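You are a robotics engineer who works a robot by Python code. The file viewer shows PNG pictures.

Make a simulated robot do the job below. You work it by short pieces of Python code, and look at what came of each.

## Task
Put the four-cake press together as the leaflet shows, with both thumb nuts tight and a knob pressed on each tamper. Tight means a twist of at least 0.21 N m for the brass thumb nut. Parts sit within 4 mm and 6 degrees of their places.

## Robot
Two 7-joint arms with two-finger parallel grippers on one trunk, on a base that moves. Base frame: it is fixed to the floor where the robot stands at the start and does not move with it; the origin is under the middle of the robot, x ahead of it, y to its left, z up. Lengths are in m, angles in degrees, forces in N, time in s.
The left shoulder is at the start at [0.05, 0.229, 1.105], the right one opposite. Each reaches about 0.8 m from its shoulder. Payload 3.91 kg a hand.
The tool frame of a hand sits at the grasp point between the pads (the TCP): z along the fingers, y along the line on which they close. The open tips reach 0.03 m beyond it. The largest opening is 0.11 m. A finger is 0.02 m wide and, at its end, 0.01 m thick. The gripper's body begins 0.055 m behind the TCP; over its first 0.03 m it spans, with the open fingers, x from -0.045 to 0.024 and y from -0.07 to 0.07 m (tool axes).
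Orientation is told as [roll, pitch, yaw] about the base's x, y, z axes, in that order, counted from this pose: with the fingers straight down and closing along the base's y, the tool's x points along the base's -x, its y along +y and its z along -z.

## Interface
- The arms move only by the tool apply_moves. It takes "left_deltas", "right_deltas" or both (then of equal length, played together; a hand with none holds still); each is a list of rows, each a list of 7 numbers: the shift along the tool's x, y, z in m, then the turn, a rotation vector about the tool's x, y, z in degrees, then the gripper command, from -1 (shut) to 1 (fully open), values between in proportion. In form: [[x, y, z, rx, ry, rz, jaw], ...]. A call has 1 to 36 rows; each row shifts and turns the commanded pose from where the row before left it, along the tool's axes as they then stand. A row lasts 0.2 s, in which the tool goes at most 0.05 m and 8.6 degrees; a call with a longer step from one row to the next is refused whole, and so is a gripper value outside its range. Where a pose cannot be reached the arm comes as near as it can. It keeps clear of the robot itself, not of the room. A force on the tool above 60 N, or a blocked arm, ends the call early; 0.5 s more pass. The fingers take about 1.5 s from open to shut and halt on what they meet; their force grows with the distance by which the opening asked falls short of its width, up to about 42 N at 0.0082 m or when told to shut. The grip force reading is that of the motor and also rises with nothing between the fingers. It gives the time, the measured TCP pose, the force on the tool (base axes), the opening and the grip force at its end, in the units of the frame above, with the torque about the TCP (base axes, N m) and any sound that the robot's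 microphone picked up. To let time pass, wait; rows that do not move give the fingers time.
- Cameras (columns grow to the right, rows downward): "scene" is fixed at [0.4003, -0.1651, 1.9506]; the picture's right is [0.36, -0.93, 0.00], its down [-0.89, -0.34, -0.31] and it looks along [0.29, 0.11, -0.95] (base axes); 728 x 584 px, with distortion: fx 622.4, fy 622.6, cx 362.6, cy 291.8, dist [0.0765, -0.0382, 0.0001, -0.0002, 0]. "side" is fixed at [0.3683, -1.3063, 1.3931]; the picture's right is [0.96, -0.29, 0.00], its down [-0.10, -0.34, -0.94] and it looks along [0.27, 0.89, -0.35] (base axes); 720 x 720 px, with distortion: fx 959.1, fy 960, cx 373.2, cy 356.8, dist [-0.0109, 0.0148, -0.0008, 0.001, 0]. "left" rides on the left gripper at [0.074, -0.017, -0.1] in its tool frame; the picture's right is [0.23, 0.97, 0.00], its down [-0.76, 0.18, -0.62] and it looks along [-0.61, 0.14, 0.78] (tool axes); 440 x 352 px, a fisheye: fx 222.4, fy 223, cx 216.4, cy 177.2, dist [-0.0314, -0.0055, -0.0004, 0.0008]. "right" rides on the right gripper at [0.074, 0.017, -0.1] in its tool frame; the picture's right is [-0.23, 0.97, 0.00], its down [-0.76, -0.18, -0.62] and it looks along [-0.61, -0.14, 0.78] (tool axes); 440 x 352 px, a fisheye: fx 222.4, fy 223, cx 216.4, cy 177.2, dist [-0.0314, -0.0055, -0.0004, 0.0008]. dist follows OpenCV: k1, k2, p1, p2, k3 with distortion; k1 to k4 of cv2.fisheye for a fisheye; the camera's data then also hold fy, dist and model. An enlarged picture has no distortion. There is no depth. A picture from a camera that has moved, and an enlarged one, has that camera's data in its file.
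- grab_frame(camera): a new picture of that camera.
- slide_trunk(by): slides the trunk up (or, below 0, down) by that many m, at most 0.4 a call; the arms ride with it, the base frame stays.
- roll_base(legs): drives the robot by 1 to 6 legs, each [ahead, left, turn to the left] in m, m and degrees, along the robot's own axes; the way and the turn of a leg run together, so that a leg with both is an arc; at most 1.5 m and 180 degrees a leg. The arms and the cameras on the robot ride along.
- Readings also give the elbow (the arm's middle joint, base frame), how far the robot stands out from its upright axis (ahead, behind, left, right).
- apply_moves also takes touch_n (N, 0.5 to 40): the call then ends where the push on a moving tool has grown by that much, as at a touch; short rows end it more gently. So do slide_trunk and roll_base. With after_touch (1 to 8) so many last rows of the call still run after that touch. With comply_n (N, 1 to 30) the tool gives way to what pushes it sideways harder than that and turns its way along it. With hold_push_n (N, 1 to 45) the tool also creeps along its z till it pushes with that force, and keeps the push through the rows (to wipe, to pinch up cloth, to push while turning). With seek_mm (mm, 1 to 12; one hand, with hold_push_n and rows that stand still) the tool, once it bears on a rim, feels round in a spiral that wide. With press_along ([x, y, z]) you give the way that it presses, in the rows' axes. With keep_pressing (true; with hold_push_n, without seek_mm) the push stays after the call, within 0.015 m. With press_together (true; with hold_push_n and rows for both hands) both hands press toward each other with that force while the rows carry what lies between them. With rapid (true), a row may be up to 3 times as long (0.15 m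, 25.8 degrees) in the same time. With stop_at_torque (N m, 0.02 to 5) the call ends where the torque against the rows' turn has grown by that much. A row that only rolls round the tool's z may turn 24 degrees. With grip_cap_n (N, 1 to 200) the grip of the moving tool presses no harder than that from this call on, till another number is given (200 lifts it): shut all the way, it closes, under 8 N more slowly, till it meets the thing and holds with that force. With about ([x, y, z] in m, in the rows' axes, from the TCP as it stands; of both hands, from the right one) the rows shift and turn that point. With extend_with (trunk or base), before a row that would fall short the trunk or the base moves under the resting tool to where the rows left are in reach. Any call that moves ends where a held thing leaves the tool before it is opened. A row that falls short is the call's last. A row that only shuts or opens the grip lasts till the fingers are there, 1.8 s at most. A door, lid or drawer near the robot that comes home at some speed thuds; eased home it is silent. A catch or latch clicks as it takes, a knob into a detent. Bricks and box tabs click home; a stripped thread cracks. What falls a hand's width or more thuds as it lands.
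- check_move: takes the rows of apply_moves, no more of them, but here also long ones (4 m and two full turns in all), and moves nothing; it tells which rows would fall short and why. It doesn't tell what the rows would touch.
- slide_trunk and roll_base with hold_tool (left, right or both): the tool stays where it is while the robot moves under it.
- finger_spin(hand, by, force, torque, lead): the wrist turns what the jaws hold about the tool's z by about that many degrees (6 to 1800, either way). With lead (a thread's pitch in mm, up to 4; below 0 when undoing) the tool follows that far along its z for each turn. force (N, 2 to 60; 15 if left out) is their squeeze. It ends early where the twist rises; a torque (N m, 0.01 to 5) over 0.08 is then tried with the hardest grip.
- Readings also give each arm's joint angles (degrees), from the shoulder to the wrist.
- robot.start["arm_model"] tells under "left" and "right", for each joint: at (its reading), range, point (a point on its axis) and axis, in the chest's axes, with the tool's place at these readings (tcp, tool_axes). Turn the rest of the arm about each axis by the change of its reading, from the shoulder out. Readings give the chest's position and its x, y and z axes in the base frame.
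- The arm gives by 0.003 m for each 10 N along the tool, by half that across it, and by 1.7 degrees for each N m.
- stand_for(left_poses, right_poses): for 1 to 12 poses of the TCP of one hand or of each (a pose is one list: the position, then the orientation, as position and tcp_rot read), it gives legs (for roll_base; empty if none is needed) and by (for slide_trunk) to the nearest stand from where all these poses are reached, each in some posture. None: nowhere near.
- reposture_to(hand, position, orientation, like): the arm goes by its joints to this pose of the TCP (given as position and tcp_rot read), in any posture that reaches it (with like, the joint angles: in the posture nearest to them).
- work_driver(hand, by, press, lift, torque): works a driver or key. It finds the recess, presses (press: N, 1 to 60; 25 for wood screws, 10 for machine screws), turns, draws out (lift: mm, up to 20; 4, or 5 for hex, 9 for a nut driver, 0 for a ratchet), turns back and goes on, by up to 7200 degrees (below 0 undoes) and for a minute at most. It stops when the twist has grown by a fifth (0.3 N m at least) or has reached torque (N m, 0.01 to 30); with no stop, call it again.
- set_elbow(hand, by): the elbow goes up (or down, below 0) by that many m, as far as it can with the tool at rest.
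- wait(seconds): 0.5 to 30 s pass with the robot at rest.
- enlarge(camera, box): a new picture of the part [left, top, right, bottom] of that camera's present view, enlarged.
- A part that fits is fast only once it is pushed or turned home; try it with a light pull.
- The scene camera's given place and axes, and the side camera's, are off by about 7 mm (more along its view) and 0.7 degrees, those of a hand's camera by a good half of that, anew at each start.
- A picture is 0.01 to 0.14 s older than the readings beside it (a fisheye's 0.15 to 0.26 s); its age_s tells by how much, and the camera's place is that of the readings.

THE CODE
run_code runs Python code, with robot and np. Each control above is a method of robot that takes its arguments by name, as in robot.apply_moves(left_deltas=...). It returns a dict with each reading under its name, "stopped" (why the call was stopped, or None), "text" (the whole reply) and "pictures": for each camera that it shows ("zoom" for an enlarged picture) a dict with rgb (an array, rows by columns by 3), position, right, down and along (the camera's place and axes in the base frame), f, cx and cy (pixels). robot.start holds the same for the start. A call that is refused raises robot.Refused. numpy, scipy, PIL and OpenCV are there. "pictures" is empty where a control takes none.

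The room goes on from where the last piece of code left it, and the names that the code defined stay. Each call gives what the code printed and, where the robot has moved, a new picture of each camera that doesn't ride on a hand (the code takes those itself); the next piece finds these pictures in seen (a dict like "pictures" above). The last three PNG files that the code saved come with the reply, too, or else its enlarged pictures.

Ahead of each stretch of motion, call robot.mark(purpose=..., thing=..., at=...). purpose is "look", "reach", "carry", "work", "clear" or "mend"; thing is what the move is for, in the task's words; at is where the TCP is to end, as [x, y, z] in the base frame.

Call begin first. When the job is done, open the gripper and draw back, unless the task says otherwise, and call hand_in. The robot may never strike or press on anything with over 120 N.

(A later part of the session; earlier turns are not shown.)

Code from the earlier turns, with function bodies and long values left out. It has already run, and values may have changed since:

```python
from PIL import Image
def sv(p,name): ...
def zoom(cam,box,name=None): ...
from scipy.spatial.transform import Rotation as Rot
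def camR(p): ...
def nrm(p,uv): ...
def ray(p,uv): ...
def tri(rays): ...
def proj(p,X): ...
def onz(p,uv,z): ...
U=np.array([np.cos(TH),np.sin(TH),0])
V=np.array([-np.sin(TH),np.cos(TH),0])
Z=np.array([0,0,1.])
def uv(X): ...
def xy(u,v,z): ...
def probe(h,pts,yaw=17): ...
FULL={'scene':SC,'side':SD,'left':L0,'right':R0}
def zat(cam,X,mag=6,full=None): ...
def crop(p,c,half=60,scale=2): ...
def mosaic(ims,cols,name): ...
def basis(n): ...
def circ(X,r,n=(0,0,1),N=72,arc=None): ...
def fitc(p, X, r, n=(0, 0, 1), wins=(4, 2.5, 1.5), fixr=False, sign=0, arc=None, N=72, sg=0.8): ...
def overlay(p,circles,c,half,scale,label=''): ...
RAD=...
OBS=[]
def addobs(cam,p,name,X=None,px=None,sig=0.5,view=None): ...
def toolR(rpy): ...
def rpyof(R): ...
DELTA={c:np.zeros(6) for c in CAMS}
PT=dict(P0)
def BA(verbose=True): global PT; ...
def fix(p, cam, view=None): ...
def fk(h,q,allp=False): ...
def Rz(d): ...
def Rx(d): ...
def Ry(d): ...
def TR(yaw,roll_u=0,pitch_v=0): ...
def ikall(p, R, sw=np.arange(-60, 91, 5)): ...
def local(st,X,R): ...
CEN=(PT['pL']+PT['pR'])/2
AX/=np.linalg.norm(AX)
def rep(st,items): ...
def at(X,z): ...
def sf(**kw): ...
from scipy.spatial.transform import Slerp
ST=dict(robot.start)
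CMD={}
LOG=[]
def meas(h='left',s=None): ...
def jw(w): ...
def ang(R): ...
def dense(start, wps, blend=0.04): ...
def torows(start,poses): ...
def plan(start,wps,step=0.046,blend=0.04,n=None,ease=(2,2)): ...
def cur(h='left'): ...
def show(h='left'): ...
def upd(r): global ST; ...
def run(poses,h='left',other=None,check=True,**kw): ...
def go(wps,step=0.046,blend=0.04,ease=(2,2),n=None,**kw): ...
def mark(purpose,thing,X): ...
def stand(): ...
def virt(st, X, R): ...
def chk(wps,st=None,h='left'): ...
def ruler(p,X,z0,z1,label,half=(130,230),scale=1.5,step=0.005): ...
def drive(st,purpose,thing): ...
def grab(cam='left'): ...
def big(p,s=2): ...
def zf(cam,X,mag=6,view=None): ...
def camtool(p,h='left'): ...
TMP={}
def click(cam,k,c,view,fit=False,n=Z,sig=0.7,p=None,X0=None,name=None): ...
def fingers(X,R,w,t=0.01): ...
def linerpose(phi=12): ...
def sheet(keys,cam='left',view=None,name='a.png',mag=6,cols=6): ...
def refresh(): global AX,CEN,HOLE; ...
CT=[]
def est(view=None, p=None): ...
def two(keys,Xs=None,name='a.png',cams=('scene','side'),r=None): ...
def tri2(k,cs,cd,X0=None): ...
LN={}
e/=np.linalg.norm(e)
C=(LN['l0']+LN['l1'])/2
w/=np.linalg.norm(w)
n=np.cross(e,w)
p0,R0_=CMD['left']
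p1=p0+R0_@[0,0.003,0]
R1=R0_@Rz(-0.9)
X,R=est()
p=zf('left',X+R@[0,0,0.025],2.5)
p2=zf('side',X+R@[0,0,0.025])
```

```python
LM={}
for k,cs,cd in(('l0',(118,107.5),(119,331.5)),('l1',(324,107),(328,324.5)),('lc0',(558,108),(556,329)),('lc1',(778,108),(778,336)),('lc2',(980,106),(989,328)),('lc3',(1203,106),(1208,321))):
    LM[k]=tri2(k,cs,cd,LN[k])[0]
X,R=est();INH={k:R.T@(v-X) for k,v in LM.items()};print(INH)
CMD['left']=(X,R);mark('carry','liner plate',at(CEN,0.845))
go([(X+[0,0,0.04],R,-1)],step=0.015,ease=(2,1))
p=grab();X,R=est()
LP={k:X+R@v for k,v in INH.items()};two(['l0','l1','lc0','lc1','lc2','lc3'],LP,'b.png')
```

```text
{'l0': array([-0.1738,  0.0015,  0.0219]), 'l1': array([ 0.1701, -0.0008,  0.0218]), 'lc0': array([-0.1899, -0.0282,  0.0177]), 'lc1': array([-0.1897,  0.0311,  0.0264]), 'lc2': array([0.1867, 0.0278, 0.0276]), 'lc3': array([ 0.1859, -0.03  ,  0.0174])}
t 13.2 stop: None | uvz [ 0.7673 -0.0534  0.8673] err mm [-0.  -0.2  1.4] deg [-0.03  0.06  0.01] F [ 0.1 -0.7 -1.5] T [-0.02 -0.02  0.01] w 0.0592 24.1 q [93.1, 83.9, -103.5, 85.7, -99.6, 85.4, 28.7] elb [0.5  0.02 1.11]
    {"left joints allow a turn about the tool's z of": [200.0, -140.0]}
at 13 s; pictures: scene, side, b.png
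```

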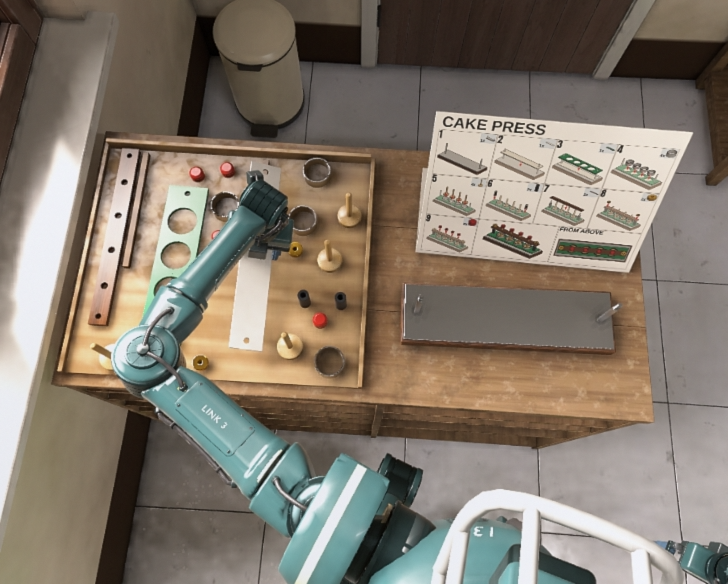

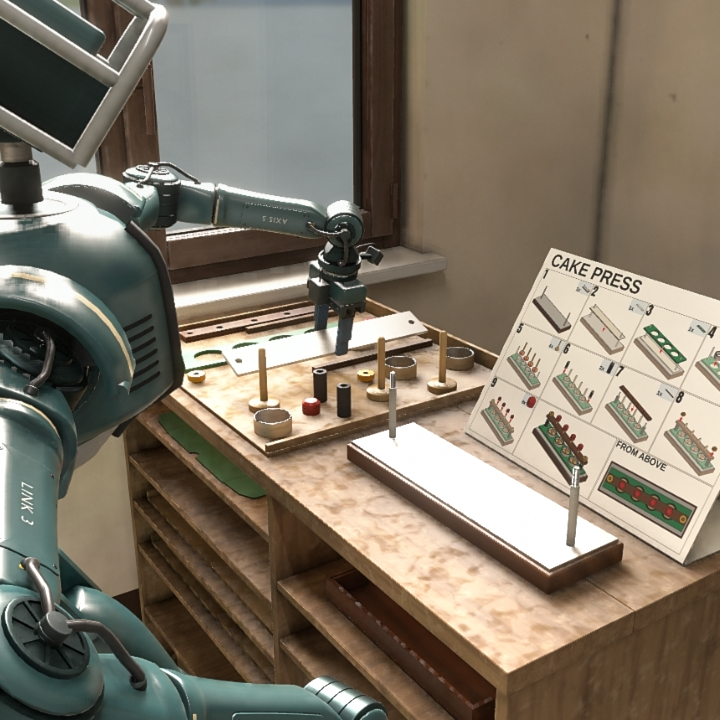

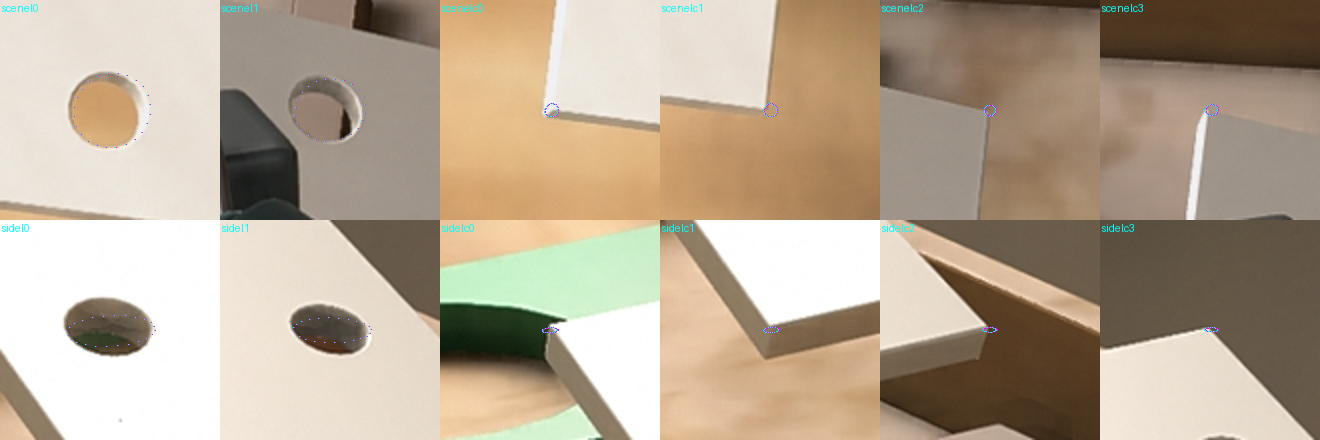

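```python
def frame(h0,h1,wv):
    e=h1-h0;e/=np.linalg.norm(e);w=wv-e*(wv@e);w/=np.linalg.norm(w);return (h0+h1)/2,np.c_[e,w,np.cross(e,w)]
c_t,F_t=frame(INH['l0'],INH['l1'],INH['lc0']-INH['lc1']+INH['lc3']-INH['lc2'])
def plate_target(c_t,F_t,ztop,tilt=0):
    Fw=np.c_[-AX,np.cross(Z,-AX),Z]@Rx(tilt);R=Fw@F_t.T;return at(CEN,ztop)-R@c_t,R
Ph,Rh=plate_target(c_t,F_t,0.922);print(uv(Ph),rpyof(Rh))
CMD['left']=(X,R)
Rm=Slerp([0,1],Rot.from_matrix([R,Rh]))
wp=[(at(X,0.965),R,-1),(xy(0.70,-0.30,0.975),Rm(0.75).as_matrix(),-1),(at(Ph,0.972),Rh,-1),(Ph,Rh,-1)]
ps=plan(cur(),wp,step=0.036,blend=[0.04,0.1,0.025],ease=(2,3));print(len(ps))
def ends(ps,pts):
    for p_,R_,j in ps[::2]: print([np.round(uv(p_+R_@v),3) for v in pts])
ends(ps,[INH['lc2'],INH['lc3'],INH['lc1']])
```

```text
[ 0.6832 -0.5321  0.9436] [  9.1974   0.0427 107.2644]
24
[array([ 0.955, -0.075,  0.847]), array([ 0.954, -0.021,  0.869]), array([ 0.578, -0.078,  0.847])]
[array([ 0.954, -0.077,  0.904]), array([ 0.954, -0.022,  0.926]), array([ 0.578, -0.078,  0.905])]
[array([ 0.942, -0.127,  0.93 ]), array([ 0.949, -0.072,  0.95 ]), array([ 0.568, -0.081,  0.939])]
[array([ 0.915, -0.207,  0.927]), array([ 0.934, -0.155,  0.945]), array([ 0.559, -0.087,  0.947])]
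[array([ 0.881, -0.284,  0.927]), array([ 0.911, -0.236,  0.942]), array([ 0.558, -0.093,  0.954])]
[array([ 0.841, -0.356,  0.929]), array([ 0.88 , -0.314,  0.941]), array([ 0.564, -0.102,  0.958])]
[array([ 0.795, -0.422,  0.933]), array([ 0.843, -0.389,  0.942]), array([ 0.577, -0.117,  0.961])]
[array([ 0.753, -0.487,  0.937]), array([ 0.806, -0.462,  0.944]), array([ 0.593, -0.147,  0.961])]
[array([ 0.718, -0.555,  0.941]), array([ 0.774, -0.538,  0.946]), array([ 0.61 , -0.195,  0.959])]
[array([ 0.689, -0.626,  0.945]), array([ 0.747, -0.616,  0.947]), array([ 0.626, -0.255,  0.956])]
[array([ 0.662, -0.696,  0.948]), array([ 0.72 , -0.692,  0.949]), array([ 0.642, -0.32 ,  0.952])]
[array([ 0.652, -0.719,  0.93 ]), array([ 0.711, -0.718,  0.931]), array([ 0.647, -0.343,  0.931])]
at 13 s; pictures: none, as the robot has not moved
```

```python
wp=[(at(X,0.97),R,-1),(xy(0.69,-0.30,0.98),Rm(0.78).as_matrix(),-1),(at(Ph,0.974),Rh,-1),(Ph,Rh,-1)]
go(wp,step=0.036,blend=[0.04,0.1,0.025],ease=(2,3))
p=grab();X,R=est()
LP={k:X+R@v for k,v in INH.items()};two(['l0','l1','lc0','lc1','lc2','lc3'],LP,'b.png')
```

```text
t 18.6 stop: None | uvz [ 0.6815 -0.5324  0.9422] err mm [-1.7 -0.3 -1.4] deg [-0.26  0.    0.14] F [-0.8  0.7 -1.6] T [-0.02  0.02 -0.02] w 0.0592 24.1 q [94.9, 26.6, -93.9, 77.9, -76.4, 91.1, -12.6] elb [ 0.62 -0.24  1.13]
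    {"left joints allow a turn about the tool's z of": [160.0, -190.0]}
at 19 s; pictures: scene, side, b.png
```

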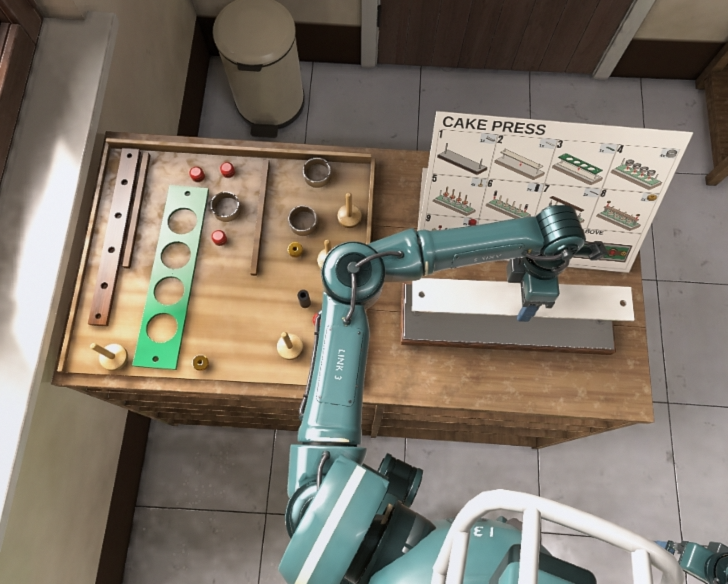

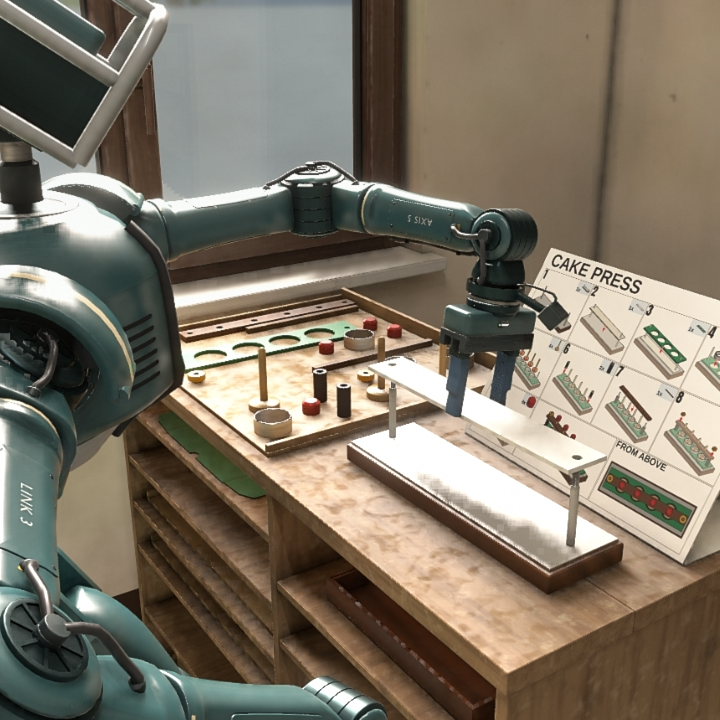

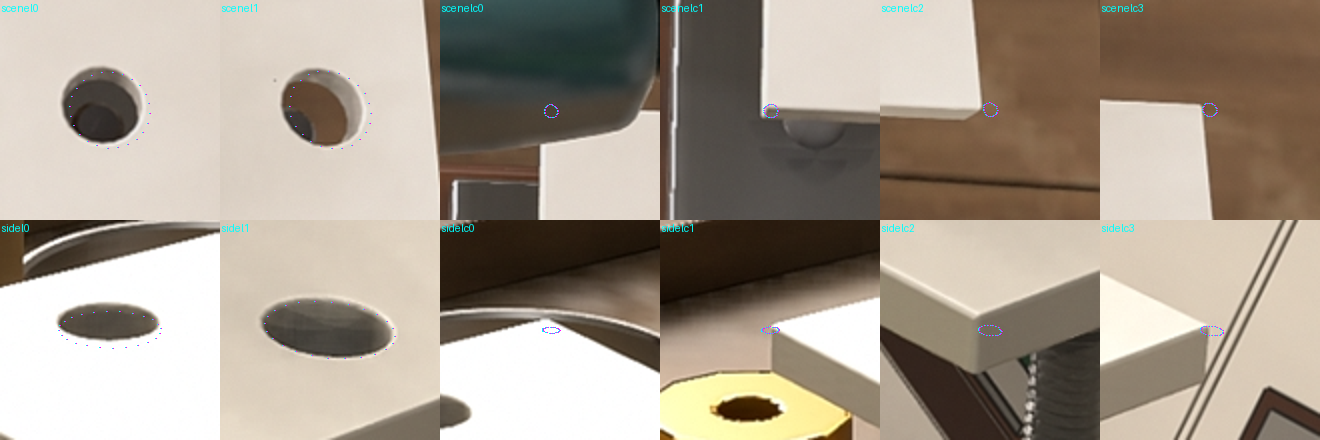

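```python
LM={}
for k,cs,cd in(('l0',(102.5,105),(108,321)),('l1',(322.5,107),(327,327)),('lc1',(763,107),(772,325)),('lc2',(981,108),(978,316)),('lc3',(1201,104),(1207,325))):
    LM[k],e_=tri2(k,cs,cd,LP[k]);print(k,uv(LM[k]),np.round(np.array(e_)*1e3,2))
def fixedonly(k):
    rs=[]
    for o in OBS:
        if o['name']==k and o['cam'] in('scene','side'):
            d=DELTA[o['cam']];v=o['R']@Rot.from_rotvec(d[3:]).as_matrix()@[*o['n'],1];rs.append((o['pos']+o['R']@d[:3],v/np.linalg.norm(v)))
    return tri(rs)[0]
for k in('pL','pR','pLb','pRb'): print(k,uv(PT[k]),uv(fixedonly(k)))
print('L',(uv(LM['l0'])-uv(PT['pL']))*1e3,'R',(uv(LM['l1'])-uv(PT['pR']))*1e3)
```

```text
l0 [ 0.6765 -0.3579  0.9211] [0.01 0.01]
l1 [ 0.681  -0.7019  0.9214] [0.05 0.05]
lc1 [ 0.6466 -0.3423  0.9208] [0.18 0.18]
lc2 [ 0.6515 -0.7181  0.9213] [0.05 0.05]
lc3 [ 0.711  -0.7173  0.9214] [0.07 0.07]
pL [ 0.6775 -0.3582  0.9093] [ 0.6775 -0.3581  0.9093]
pR [ 0.6813 -0.7023  0.9092] [ 0.6813 -0.7023  0.9092]
pLb [ 0.6774 -0.3583  0.8111] [ 0.6774 -0.3581  0.811 ]
pRb [ 0.6813 -0.7023  0.8112] [ 0.6812 -0.7025  0.8112]
L [-0.9919  0.2898 11.7749] R [-0.3153  0.3912 12.236 ]
at 19 s; pictures: none, as the robot has not moved
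```

```python
def align(h0,h1,ztop,level=True,T0=None,T1=None):
    # commanded pose that brings the held holes h0,h1 onto the posts at height ztop
    T0=PT['pL'] if T0 is None else T0;T1=PT['pR'] if T1 is None else T1
    c=(h0+h1)/2;e=(h1-h0)/np.linalg.norm(h1-h0);t=at(T1-T0,0);t/=np.linalg.norm(t)
    if not level: t=t*np.hypot(*e[:2])+Z*e[2]
    Q=Rot.from_rotvec(np.cross(e,t)).as_matrix();p,R=CMD['left']
    return at((T0+T1)/2,ztop)+Q@(p-c),Q@R
P1,R1=align(LM['l0'],LM['l1'],0.917);P2=P1+[0,0,0.8935-0.917]
go([(P1,R1,-1),(P2,R1,-1)],step=0.006,blend=0.002,ease=(1,1))
LP={'l0':at(PT['pL'],0.8935),'l1':at(PT['pR'],0.8935)};two(['l0','l1'],LP,'b.png')
```

```text
t 20.1 stop: None | uvz [ 0.6808 -0.531   0.9169] err mm [-3.1  1.4  1.1] deg [-0.31  0.    0.25] F [-0.3  0.6 -1.8] T [-0.01 -0.01 -0.01] w 0.0592 24.2 q [92.4, 26.7, -94.9, 78.4, -78.1, 88.6, -12.7] elb [ 0.63 -0.24  1.12]
    {"left joints allow a turn about the tool's z of": [160.0, -190.0]}
at 20 s; pictures: scene, side, b.png
```

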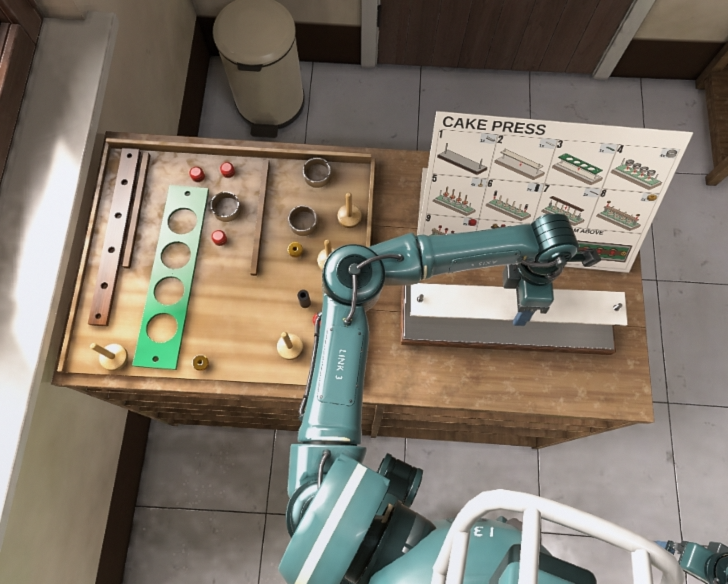

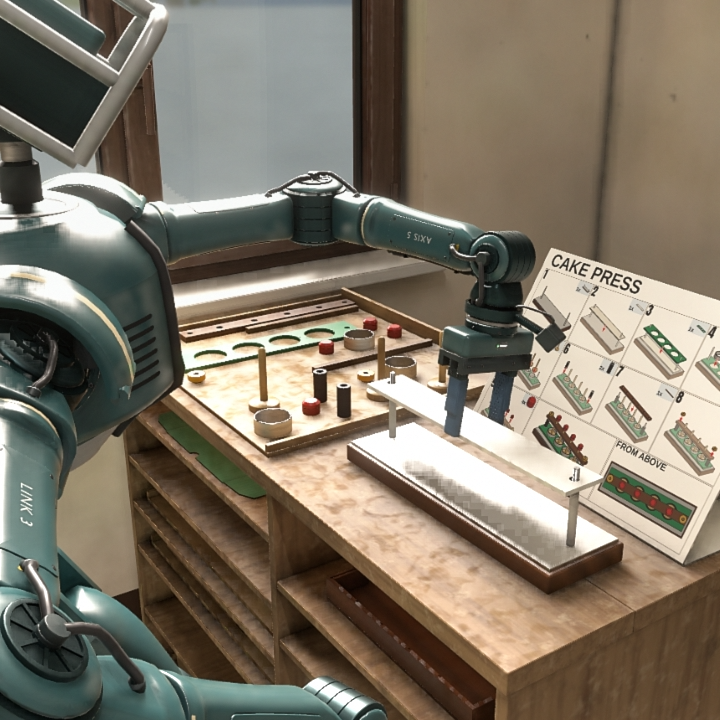

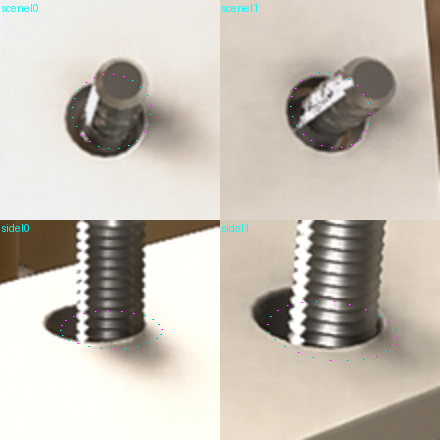

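```python
for k,cs,cd in(('l0',(105.5,119),(95,323)),('l1',(327,113),(318,318))):
    LM[k],e_=tri2(k,cs,cd,LP[k]);print(k,uv(LM[k]),(uv(LM[k])-uv(LP[k]))*1e3,np.round(np.array(e_)*1e3,2))
p=grab();print(camtool(p));X,R=est();print(uv(X))
r=robot.grab_frame(camera='left');print(r.keys())
for l in LOG[-6:]:
    A_=np.array(l['chest axes']).T;pf,Rf=fk('left',l['left_joint angles']);print(l['t'],uv(l['left_position']),uv(l['chest position']+A_@pf),uv(l['chest position']))
```

```text
l0 [ 0.6759 -0.3573  0.8944] [-1.5714  0.8871  0.9285] [0.03 0.03]
l1 [ 0.6804 -0.7014  0.8947] [-0.8693  0.9761  1.1607] [0. 0.]
(array([ 0.0763, -0.017 , -0.0988]), array([-32.5293, -25.9863,  73.6833]))
[ 0.6811 -0.5323  0.9161]
dict_keys(['stopped', 'text', 'taken', 'pictures'])
9.6 [ 0.765  -0.065   0.8969] [ 0.7646 -0.0648  0.8972] [ 0.1713 -0.4126  1.1097]
10.8 [ 0.7668 -0.0489  0.8261] [ 0.7669 -0.0504  0.8272] [ 0.1712 -0.4127  1.1097]
11.8 [ 0.7675 -0.0524  0.8257] [ 0.7669 -0.0543  0.8264] [ 0.1713 -0.4127  1.1097]
13.2 [ 0.7673 -0.0534  0.8673] [ 0.7678 -0.0543  0.8684] [ 0.1714 -0.4127  1.1097]
18.6 [ 0.6815 -0.5324  0.9422] [ 0.6826 -0.5323  0.9433] [ 0.1714 -0.4127  1.1101]
20.1 [ 0.6808 -0.531   0.9169] [ 0.681  -0.5319  0.9164] [ 0.1714 -0.4127  1.1101]
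at 20 s; pictures: none, as the robot has not moved
```

```python
P1,R1=align(LM['l0'],LM['l1'],0.8935);P2=P1+[0,0,-0.008]
run([(P1,R1,-1),(P1+[0,0,-0.002],R1,-1),(P1+[0,0,-0.005],R1,-1),(P2,R1,-1)])
LP={'l0':at(PT['pL'],0.8855),'l1':at(PT['pR'],0.8855)};two(['l0','l1'],LP,'b.png')
```

```text
t 21.2 stop: None | uvz [ 0.6823 -0.5319  0.9076] err mm [-2.8  1.5  0.8] deg [-0.15 -0.1  -0.03] F [-0.2  0.1 -1.3] T [-0.06 -0.01 -0.01] w 0.0592 24.1 q [91.5, 26.5, -95.2, 77.9, -78.7, 87.9, -13.4] elb [ 0.63 -0.24  1.12]
    {"left joints allow a turn about the tool's z of": [160.0, -190.0]}
at 21 s; pictures: scene, side, b.png
```

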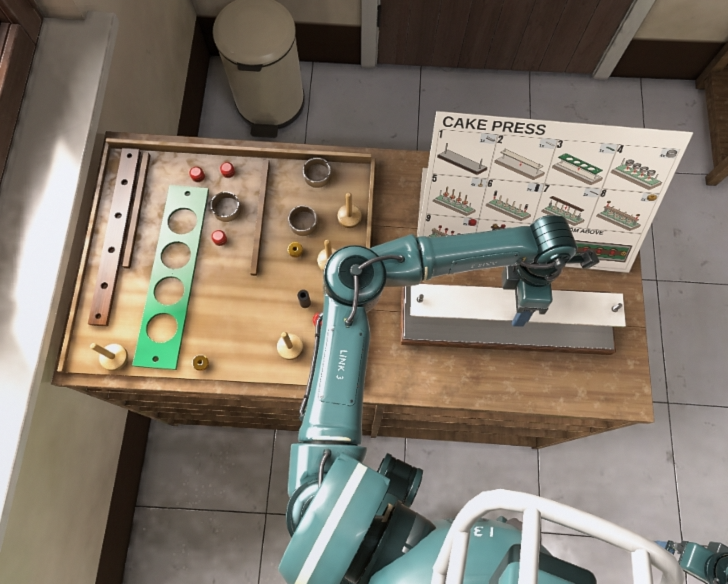

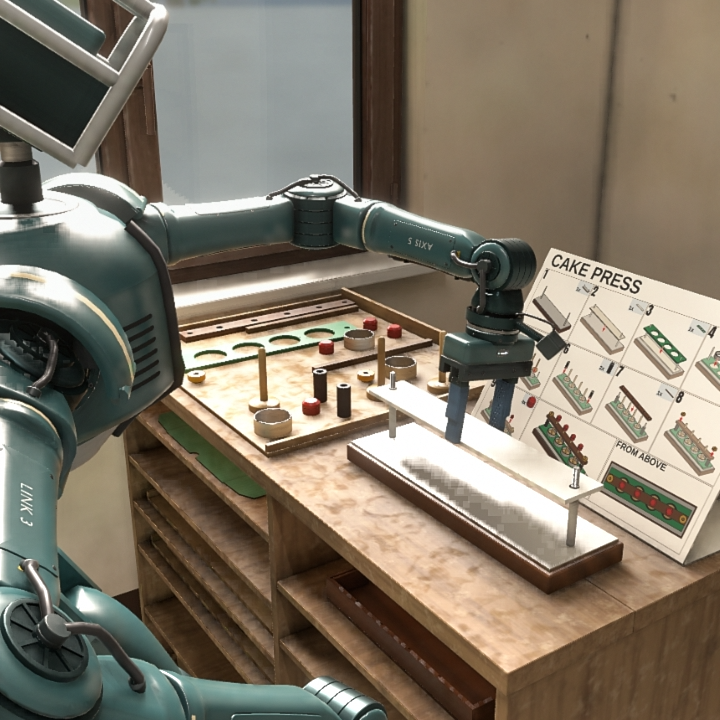

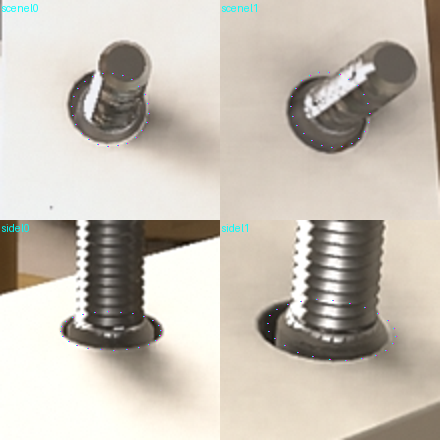

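```python
p0,R0_=CMD['left'];c0=at(CEN,0.8855-0.002)
Q=Rot.from_rotvec(AX*np.radians(6)).as_matrix()
if abs((Q@R0_)[2,1])>abs(R0_[2,1]): Q=Q.T
X,R=est();Xr=c0+Q@(X-c0);Rr=Q@R
low=min((Xr+Rr@[0,y,0.03])[2] for y in(-0.045,-0.03,0.03,0.045));dz=PT['pLb'][2]+0.0008-low;print(dz,'liner bottom ends',0.8815+dz,rpyof(Q@R0_))
P2=c0+Q@(p0-c0)+[0,0,dz];R2=Q@R0_
go([(p0+[0,0,dz*0.5],R0_,-1),(P2,R2,-1)],step=0.009,blend=0.005,ease=(1,2))
two(['l0','l1'],{'l0':at(PT['pL'],0.8855+dz),'l1':at(PT['pR'],0.8855+dz)},'b.png')
```

```text
-0.06693825628559036 liner bottom ends 0.8145617437144096 [  3.1985  -0.1128 107.043 ]
t 23.6 stop: None | uvz [ 0.6797 -0.5314  0.8452] err mm [-2.9  2.1  4.9] deg [-0.31 -0.4   0.26] F [-2.7  0.3  2.3] T [-0.   -0.1   0.24] w 0.0592 24.2 q [86.9, 26.5, -99.4, 81.8, -88.5, 79.3, -8.8] elb [ 0.62 -0.24  1.09]
    {"left joints allow a turn about the tool's z of": [160.0, -180.0]}
at 24 s; pictures: scene, side, b.png
```

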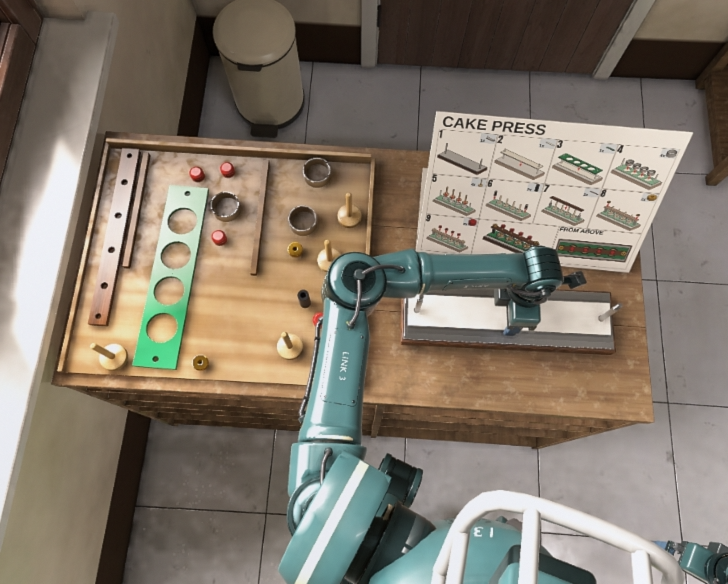

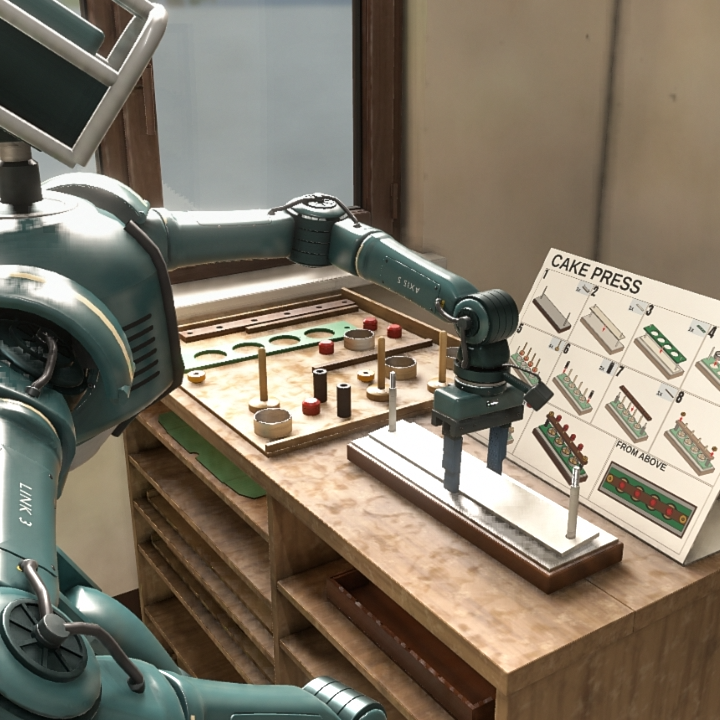

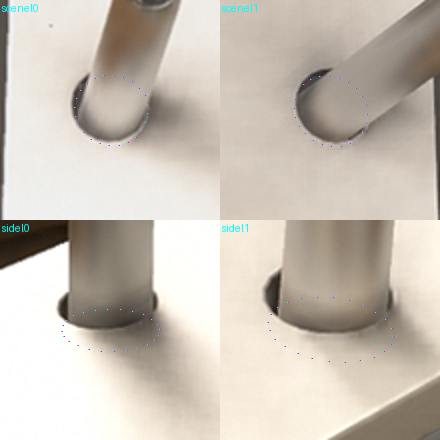

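```python
print(uv(ST['chest position']),ST['chest axes'])
p0,R0_=CMD['left'];mark('clear','liner plate',p0)
run([(p0,R0_,jw(0.074))])
print(uv(ST['chest position']))
two(['l0','l1','pL','pR'],{'l0':at(PT['pL'],0.815),'l1':at(PT['pR'],0.815),'pL':PT['pL'],'pR':PT['pR']},'b.png')
sv(zat('side',at(CEN,0.82),3),'a.png')
```

```text
[ 0.1709 -0.4125  1.1102] [[0.9881, -0.1536, 0.0005], [0.1536, 0.9881, 0.0001], [-0.0005, 0.0, 1.0]]
t 25.1 stop: None | uvz [ 0.6797 -0.5314  0.8457] err mm [-2.9  2.1  5.4] deg [-0.41 -0.3   0.26] F [-1.   0.2  1. ] T [-0.    0.02 -0.02] w 0.0742 0.0 q [87.0, 26.6, -99.3, 81.9, -88.4, 79.3, -8.8] elb [ 0.62 -0.24  1.09]
    {'left_mean force': [-1.28, -0.38, 0.5], 'right_mean force': [-0.43, 0.33, 0.33], "left joints allow a turn about the tool's z of": [160.0, -180.0]}
[ 0.1712 -0.4127  1.1101]
at 25 s; pictures: scene, side, b.png, a.png
```

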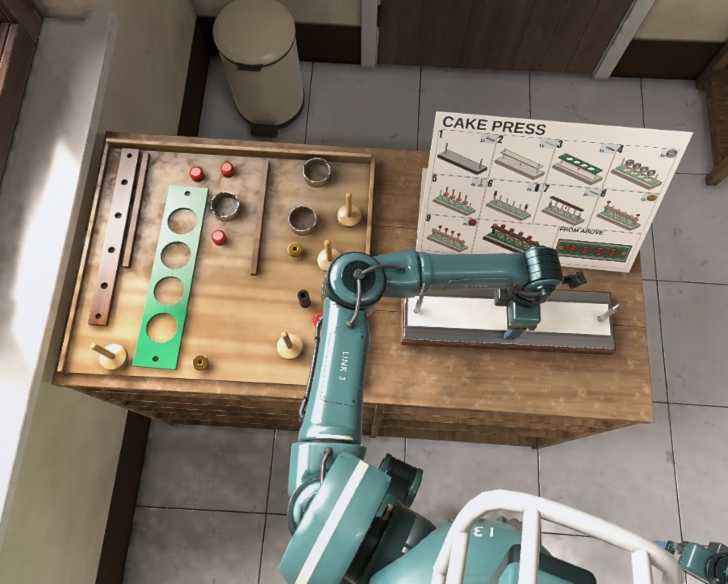

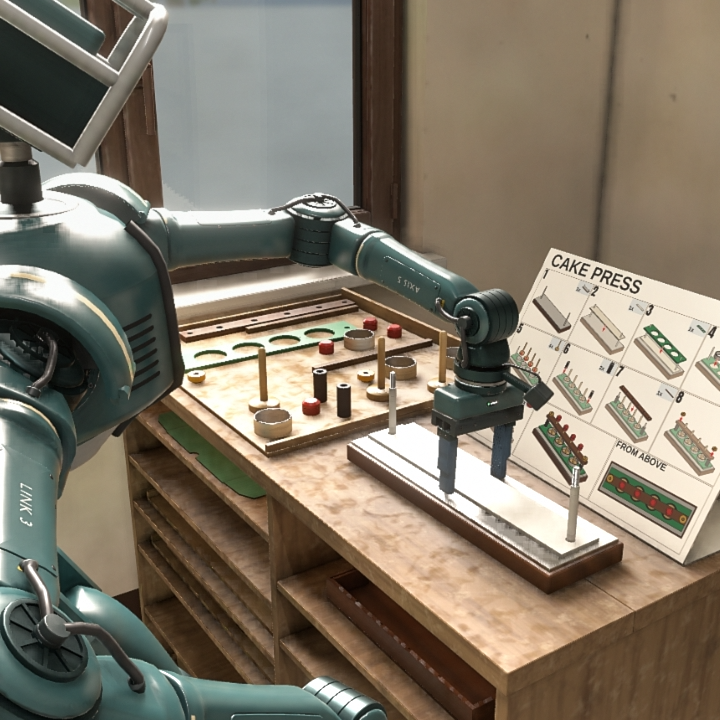

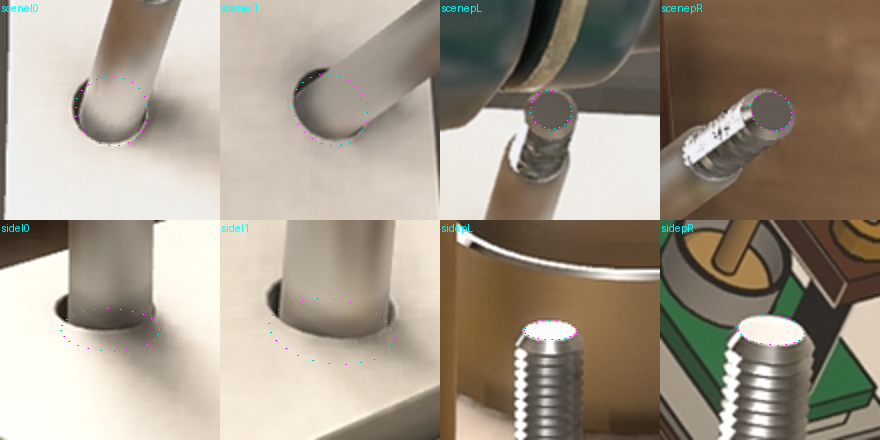

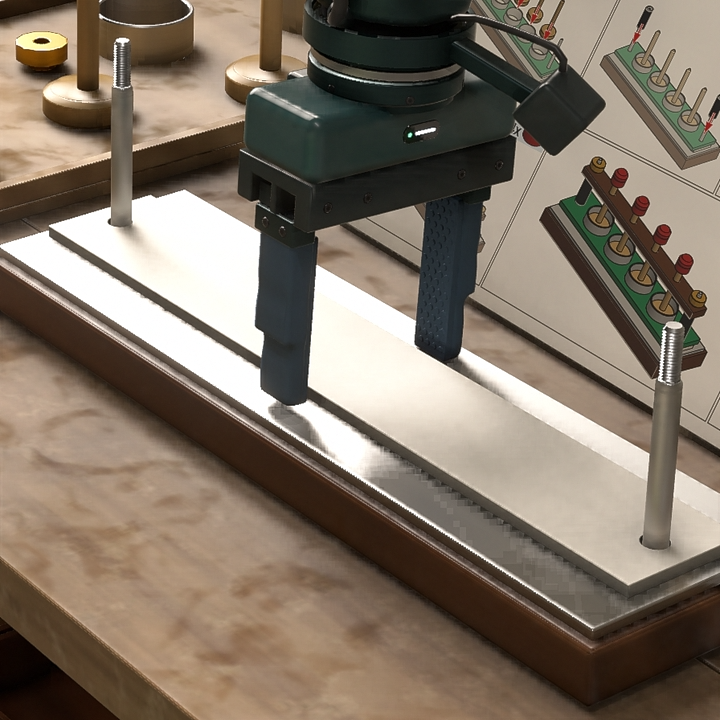

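```python
PU=np.cross(AX,Z)
LQ={'c_nl':at(CEN+AX*0.1878-PU*0.03,0.815),'c_fl':at(CEN+AX*0.1878+PU*0.03,0.815),'c_nr':at(CEN-AX*0.1878-PU*0.03,0.815),'c_fr':at(CEN-AX*0.1878+PU*0.03,0.815)}
two(list(LQ),LQ,'b.png')
sv(zat('side',at(PT['pR'],0.82),6),'a.png')
p=grab();X,R=est();sv(zf('left',X+R@[0,0,0.025],2.2),'c.png')
```

```text
at 25 s; pictures: b.png, a.png, c.png
```

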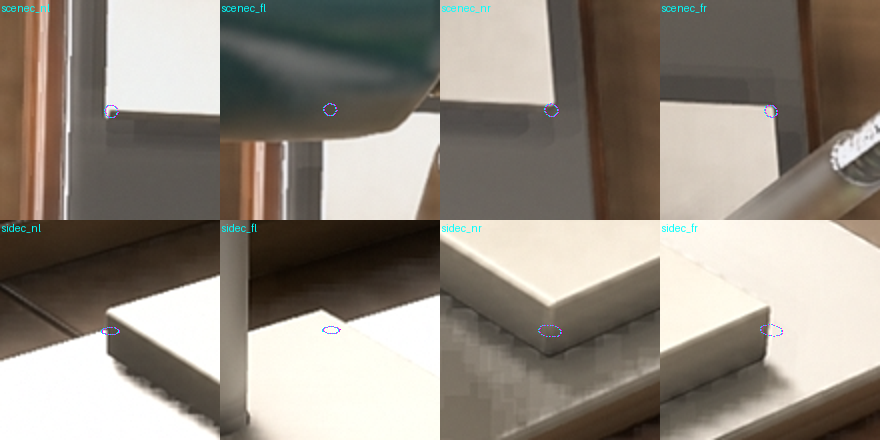

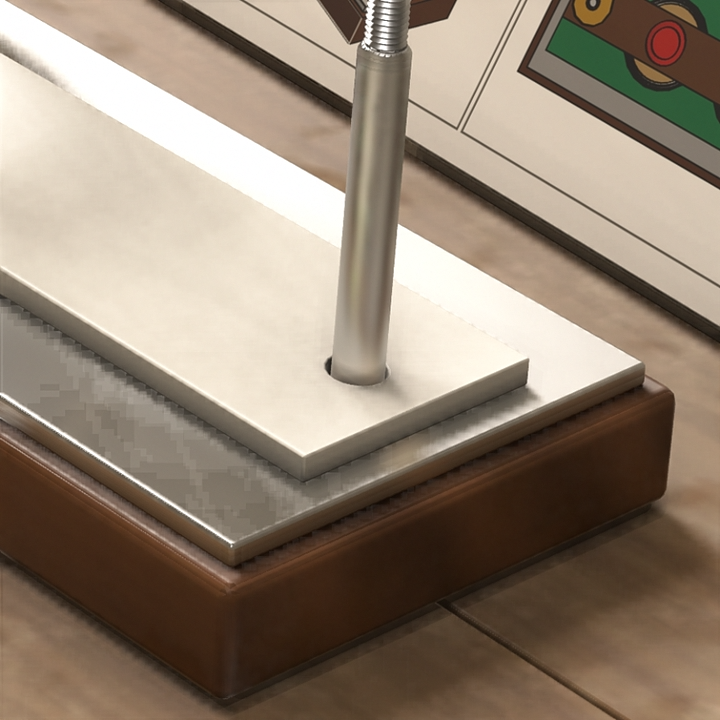

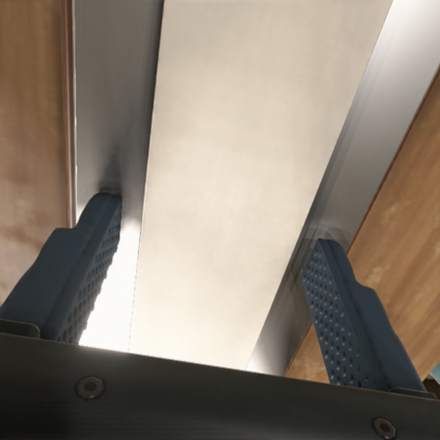

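```python
for k,cs,cd in(('c_nl',(107,110),(107,311)),('c_nr',(554,103),(552,305)),('c_fr',(774,106),(770,309))):
    X_,e_=tri2(k,cs,cd,LQ[k]);print(k,uv(X_),np.round(np.array(e_)*1e3,2))
pz=zf('side',at(PT['pR'],0.82),6);pz0=fix(zat('side',at(PT['pR'],0.82),6),'side')
BQ={'b_nr':onz(pz0,(235,546),0.812),'b_fr':onz(pz0,(643,364),0.812),'b_nl':at(CEN+AX*0.195-PU*0.055,0.812)}
print({k:uv(v) for k,v in BQ.items()});two(list(BQ),BQ,'b.png')
```

```text
c_nl [ 0.6471 -0.3422  0.8173] [0.22 0.22]
c_nr [ 0.652  -0.718   0.8174] [0.02 0.02]
c_fr [ 0.7115 -0.7174  0.8172] [0.1 0.1]
{'b_nr': array([ 0.6267, -0.7266,  0.812 ]), 'b_fr': array([ 0.7349, -0.7251,  0.812 ]), 'b_nl': array([ 0.6222, -0.3359,  0.812 ])}
at 25 s; pictures: b.png
```

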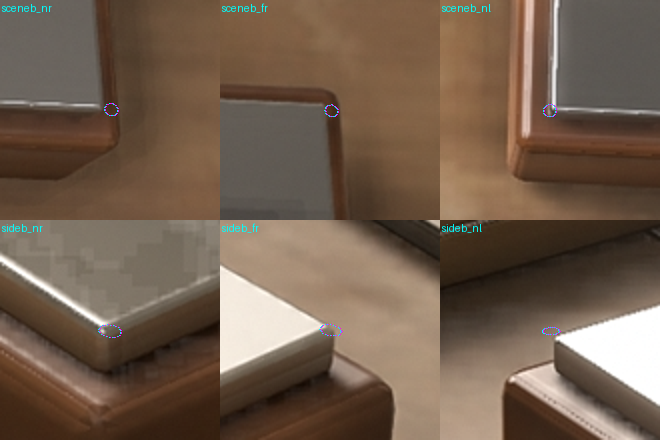

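```python
CT=[c for c in CT if np.linalg.norm(c[0]-[0.0732,-0.0172,-0.0998])<0.004];print(len(CT))
_est=est;_last=[None,None]
def est(view=None):
    # fresh picture each time; joints, TCP reading and camera place averaged
    if _last[0]!=(ST['t'],view):
        p=grab();X,R=_est(view,p);A_=np.array(ST['chest axes']).T;pf,Rf=fk('left',ST['left_joint angles']);Xf=ST['chest position']+A_@pf
        _last[:]=[(ST['t'],view),((2*X+Xf)/3,Rot.from_matrix([R,R,A_@Rf]).mean().as_matrix())]
    return _last[1][0].copy(),_last[1][1].copy()
def rebase(): CMD['left']=est()
def yawof(e): return np.degrees(np.arctan2(e@V,e@U))
ZF=PT['g0'][2]-0.008
def greenpose(): return at((PT['g0']+PT['g1'])/2,ZF+0.0315),TR(180+yawof(PT['g1']-PT['g0']))
G,RG=greenpose();print(uv(G));rebase();X,R=CMD['left']
mark('reach','green plate',G)
wp=[(at(X,0.90),R,jw(0.08)),(at(X,0.975)+V*0.03,TR(92),jw(0.092)),(at(G,0.965)-V*0.03,RG@Rz(4),jw(0.092)),(at(G,0.875),RG,jw(0.092))]
go(wp,blend=[0.03,0.06,0.06]);est()
big(FULL['left']).save('a.png');sheet(['k2','bar1','bar2','bar3','n2','k4','k3'],name='b.png')
```

```text
9
[0.7337 0.1207 0.8191]
t 29.5 stop: None | uvz [0.7363 0.1203 0.8729] err mm [ 2.6 -0.5 -2.1] deg [ 0.21  0.39 -0.52] F [-0.6  0.2  0. ] T [0.   0.   0.02] w 0.0919 0.0 q [86.6, 94.5, -96.8, 60.1, -84.8, 81.6, -11.1] elb [0.45 0.05 1.11]
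    {"left joints allow a turn about the tool's z of": [160.0, -180.0]}
at 29 s; pictures: scene, side, a.png, b.png
```

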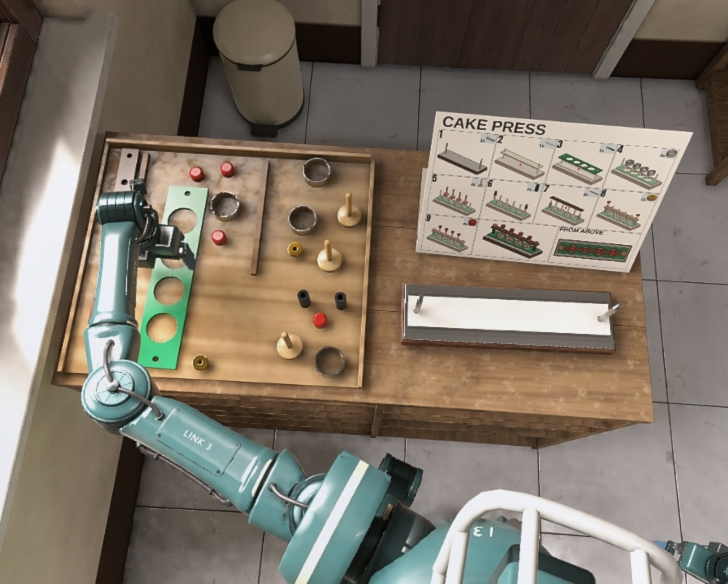

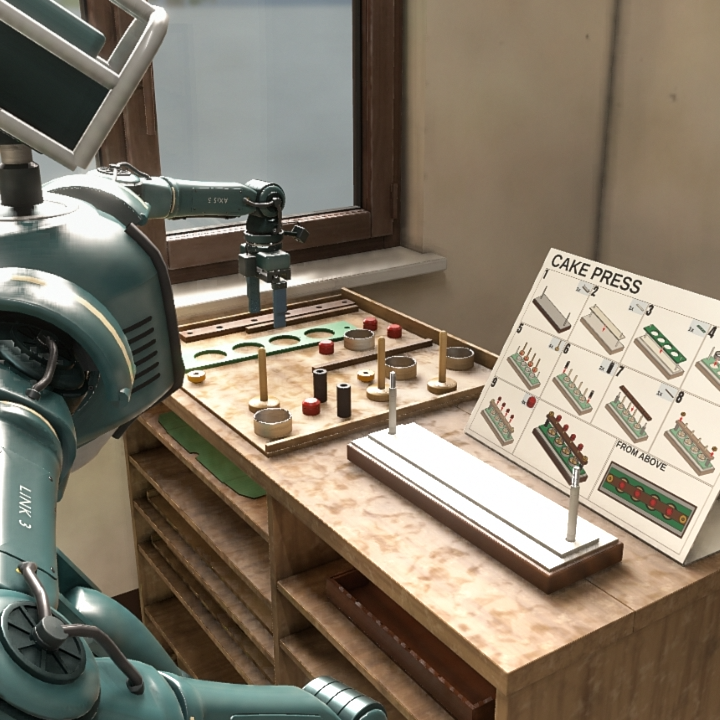

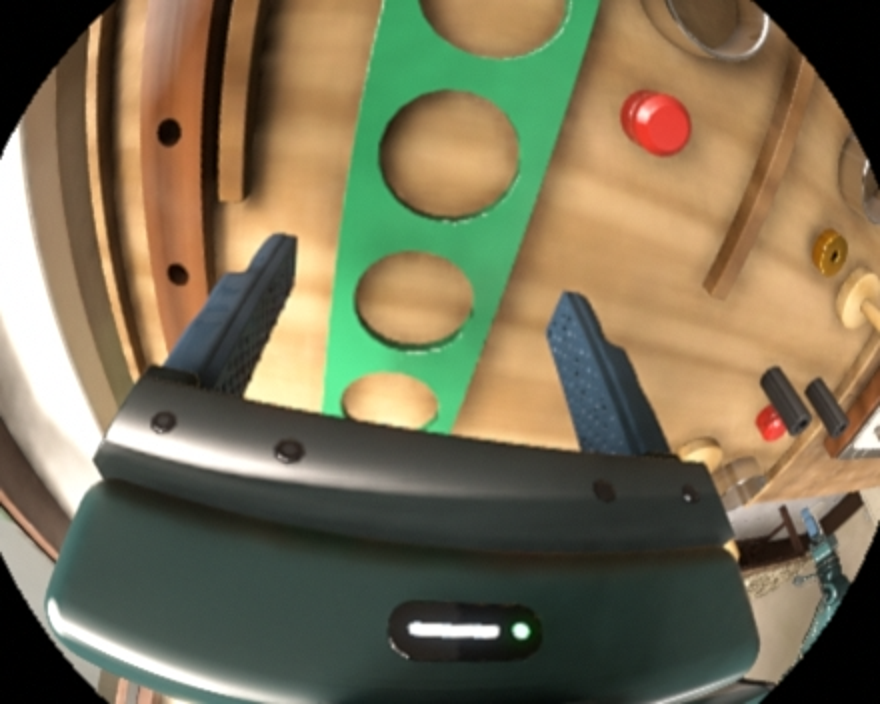

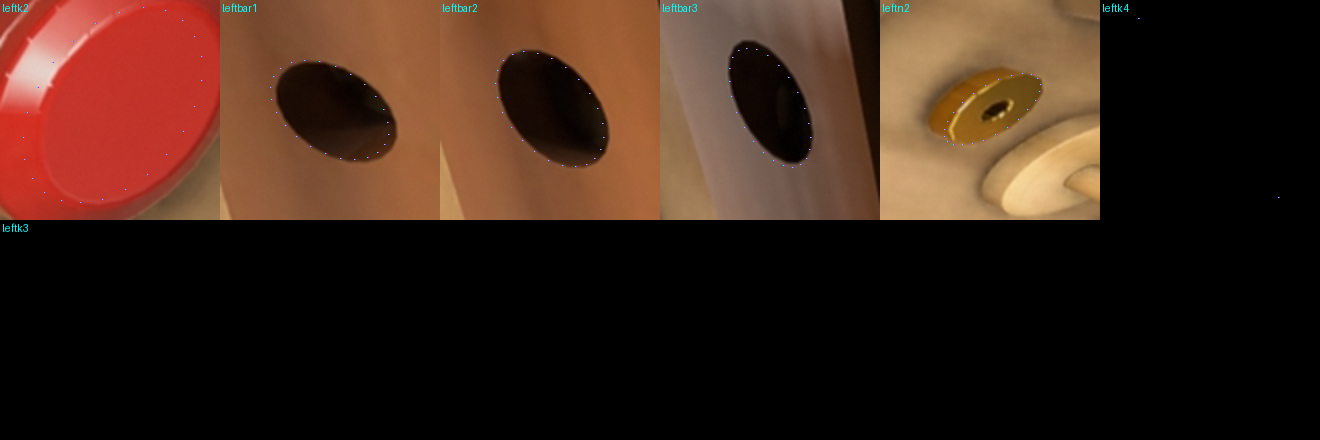

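```python
for k,c,f in(('bar1',(336,112),1),('bar2',(553,109),1),('bar3',(770,102),1),('n2',(995,110),0)): click('left',k,c,'left3',f,sig=1.0)
for k in('gh1','gh2'):
    p=zf('left',PT[k],3);X,r,e=fitc(p,PT[k],0.0293,wins=(10,6,3,2),N=120);print(k,uv(X)-uv(PT[k]),r,e);addobs('left',p,k,X,view='left3',sig=0.7)
sdv=BA();refresh();ZF=PT['g0'][2]-0.008
G,RG=greenpose();CMD['left']=est('left3');print(uv(G),uv(CMD['left'][0]))
go([(G,RG,jw(0.092))],step=0.022,ease=(1,3))
X,R=est();print(uv(X),R.T@((PT['g0']+PT['g1'])/2-X))
p2=zf('side',X+R@[0,0,0.025]);mosaic([big(zf('left',X+R@[0,0,0.025],2)),Image.fromarray(p2['rgb'])],2,'a.png')
```

```text
gh1 [ 0.0001 -0.0013  0.    ] 0.02919058682628658 0.2899750620913055
gh2 [ 0.0003 -0.0014  0.    ] 0.029242069779682557 0.3090770563470221
rms 0.5193438483212693 bad []
scene [-4.94 -5.02  0.94] [0.04 0.45 0.53] sd [1.36 1.38 1.76]
side [-2.72 -1.65 -0.91] [-0.05  0.14  0.07] sd [1.9  1.16 2.03]
left [ 0.4   1.01 -3.7 ] [-0.51 -0.1   0.05] sd [0.57 0.88 1.04]
right [-3.09 -2.86 -4.26] [-0.11  0.15  0.37] sd [1.06 1.27 1.4 ]
left0 [-0.46  0.   -0.08] [0.   0.06 0.05]
left1 [ 0.42  0.14 -0.05] [-0.04 -0.08 -0.04]
left2 [ 0.31 -0.35  0.59] [-0.01 -0.    0.01]
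left3 [-0.34  0.41 -0.42] [-0.03  0.02 -0.02]
right0 [-0.3  -0.53 -0.5 ] [-0.01  0.01 -0.04]
right1 [0.13 0.39 0.5 ] [ 0.04 -0.04  0.02]
[0.7338 0.1202 0.8197] [0.7367 0.1206 0.8722]
t 30.5 stop: None | uvz [0.7337 0.1214 0.8201] err mm [-0.1  1.2  0.4] deg [0.1  0.1  0.08] F [ 0.2 -0.6 -0.6] T [ 0.    0.01 -0.02] w 0.0919 0.0 q [80.6, 92.4, -102.9, 58.0, -77.5, 71.6, -12.1] elb [0.46 0.05 1.1 ]
    {"left joints allow a turn about the tool's z of": [160.0, -180.0]}
[0.7338 0.1215 0.8204] [0.     0.0013 0.0242]
at 30 s; pictures: scene, side, a.png
```

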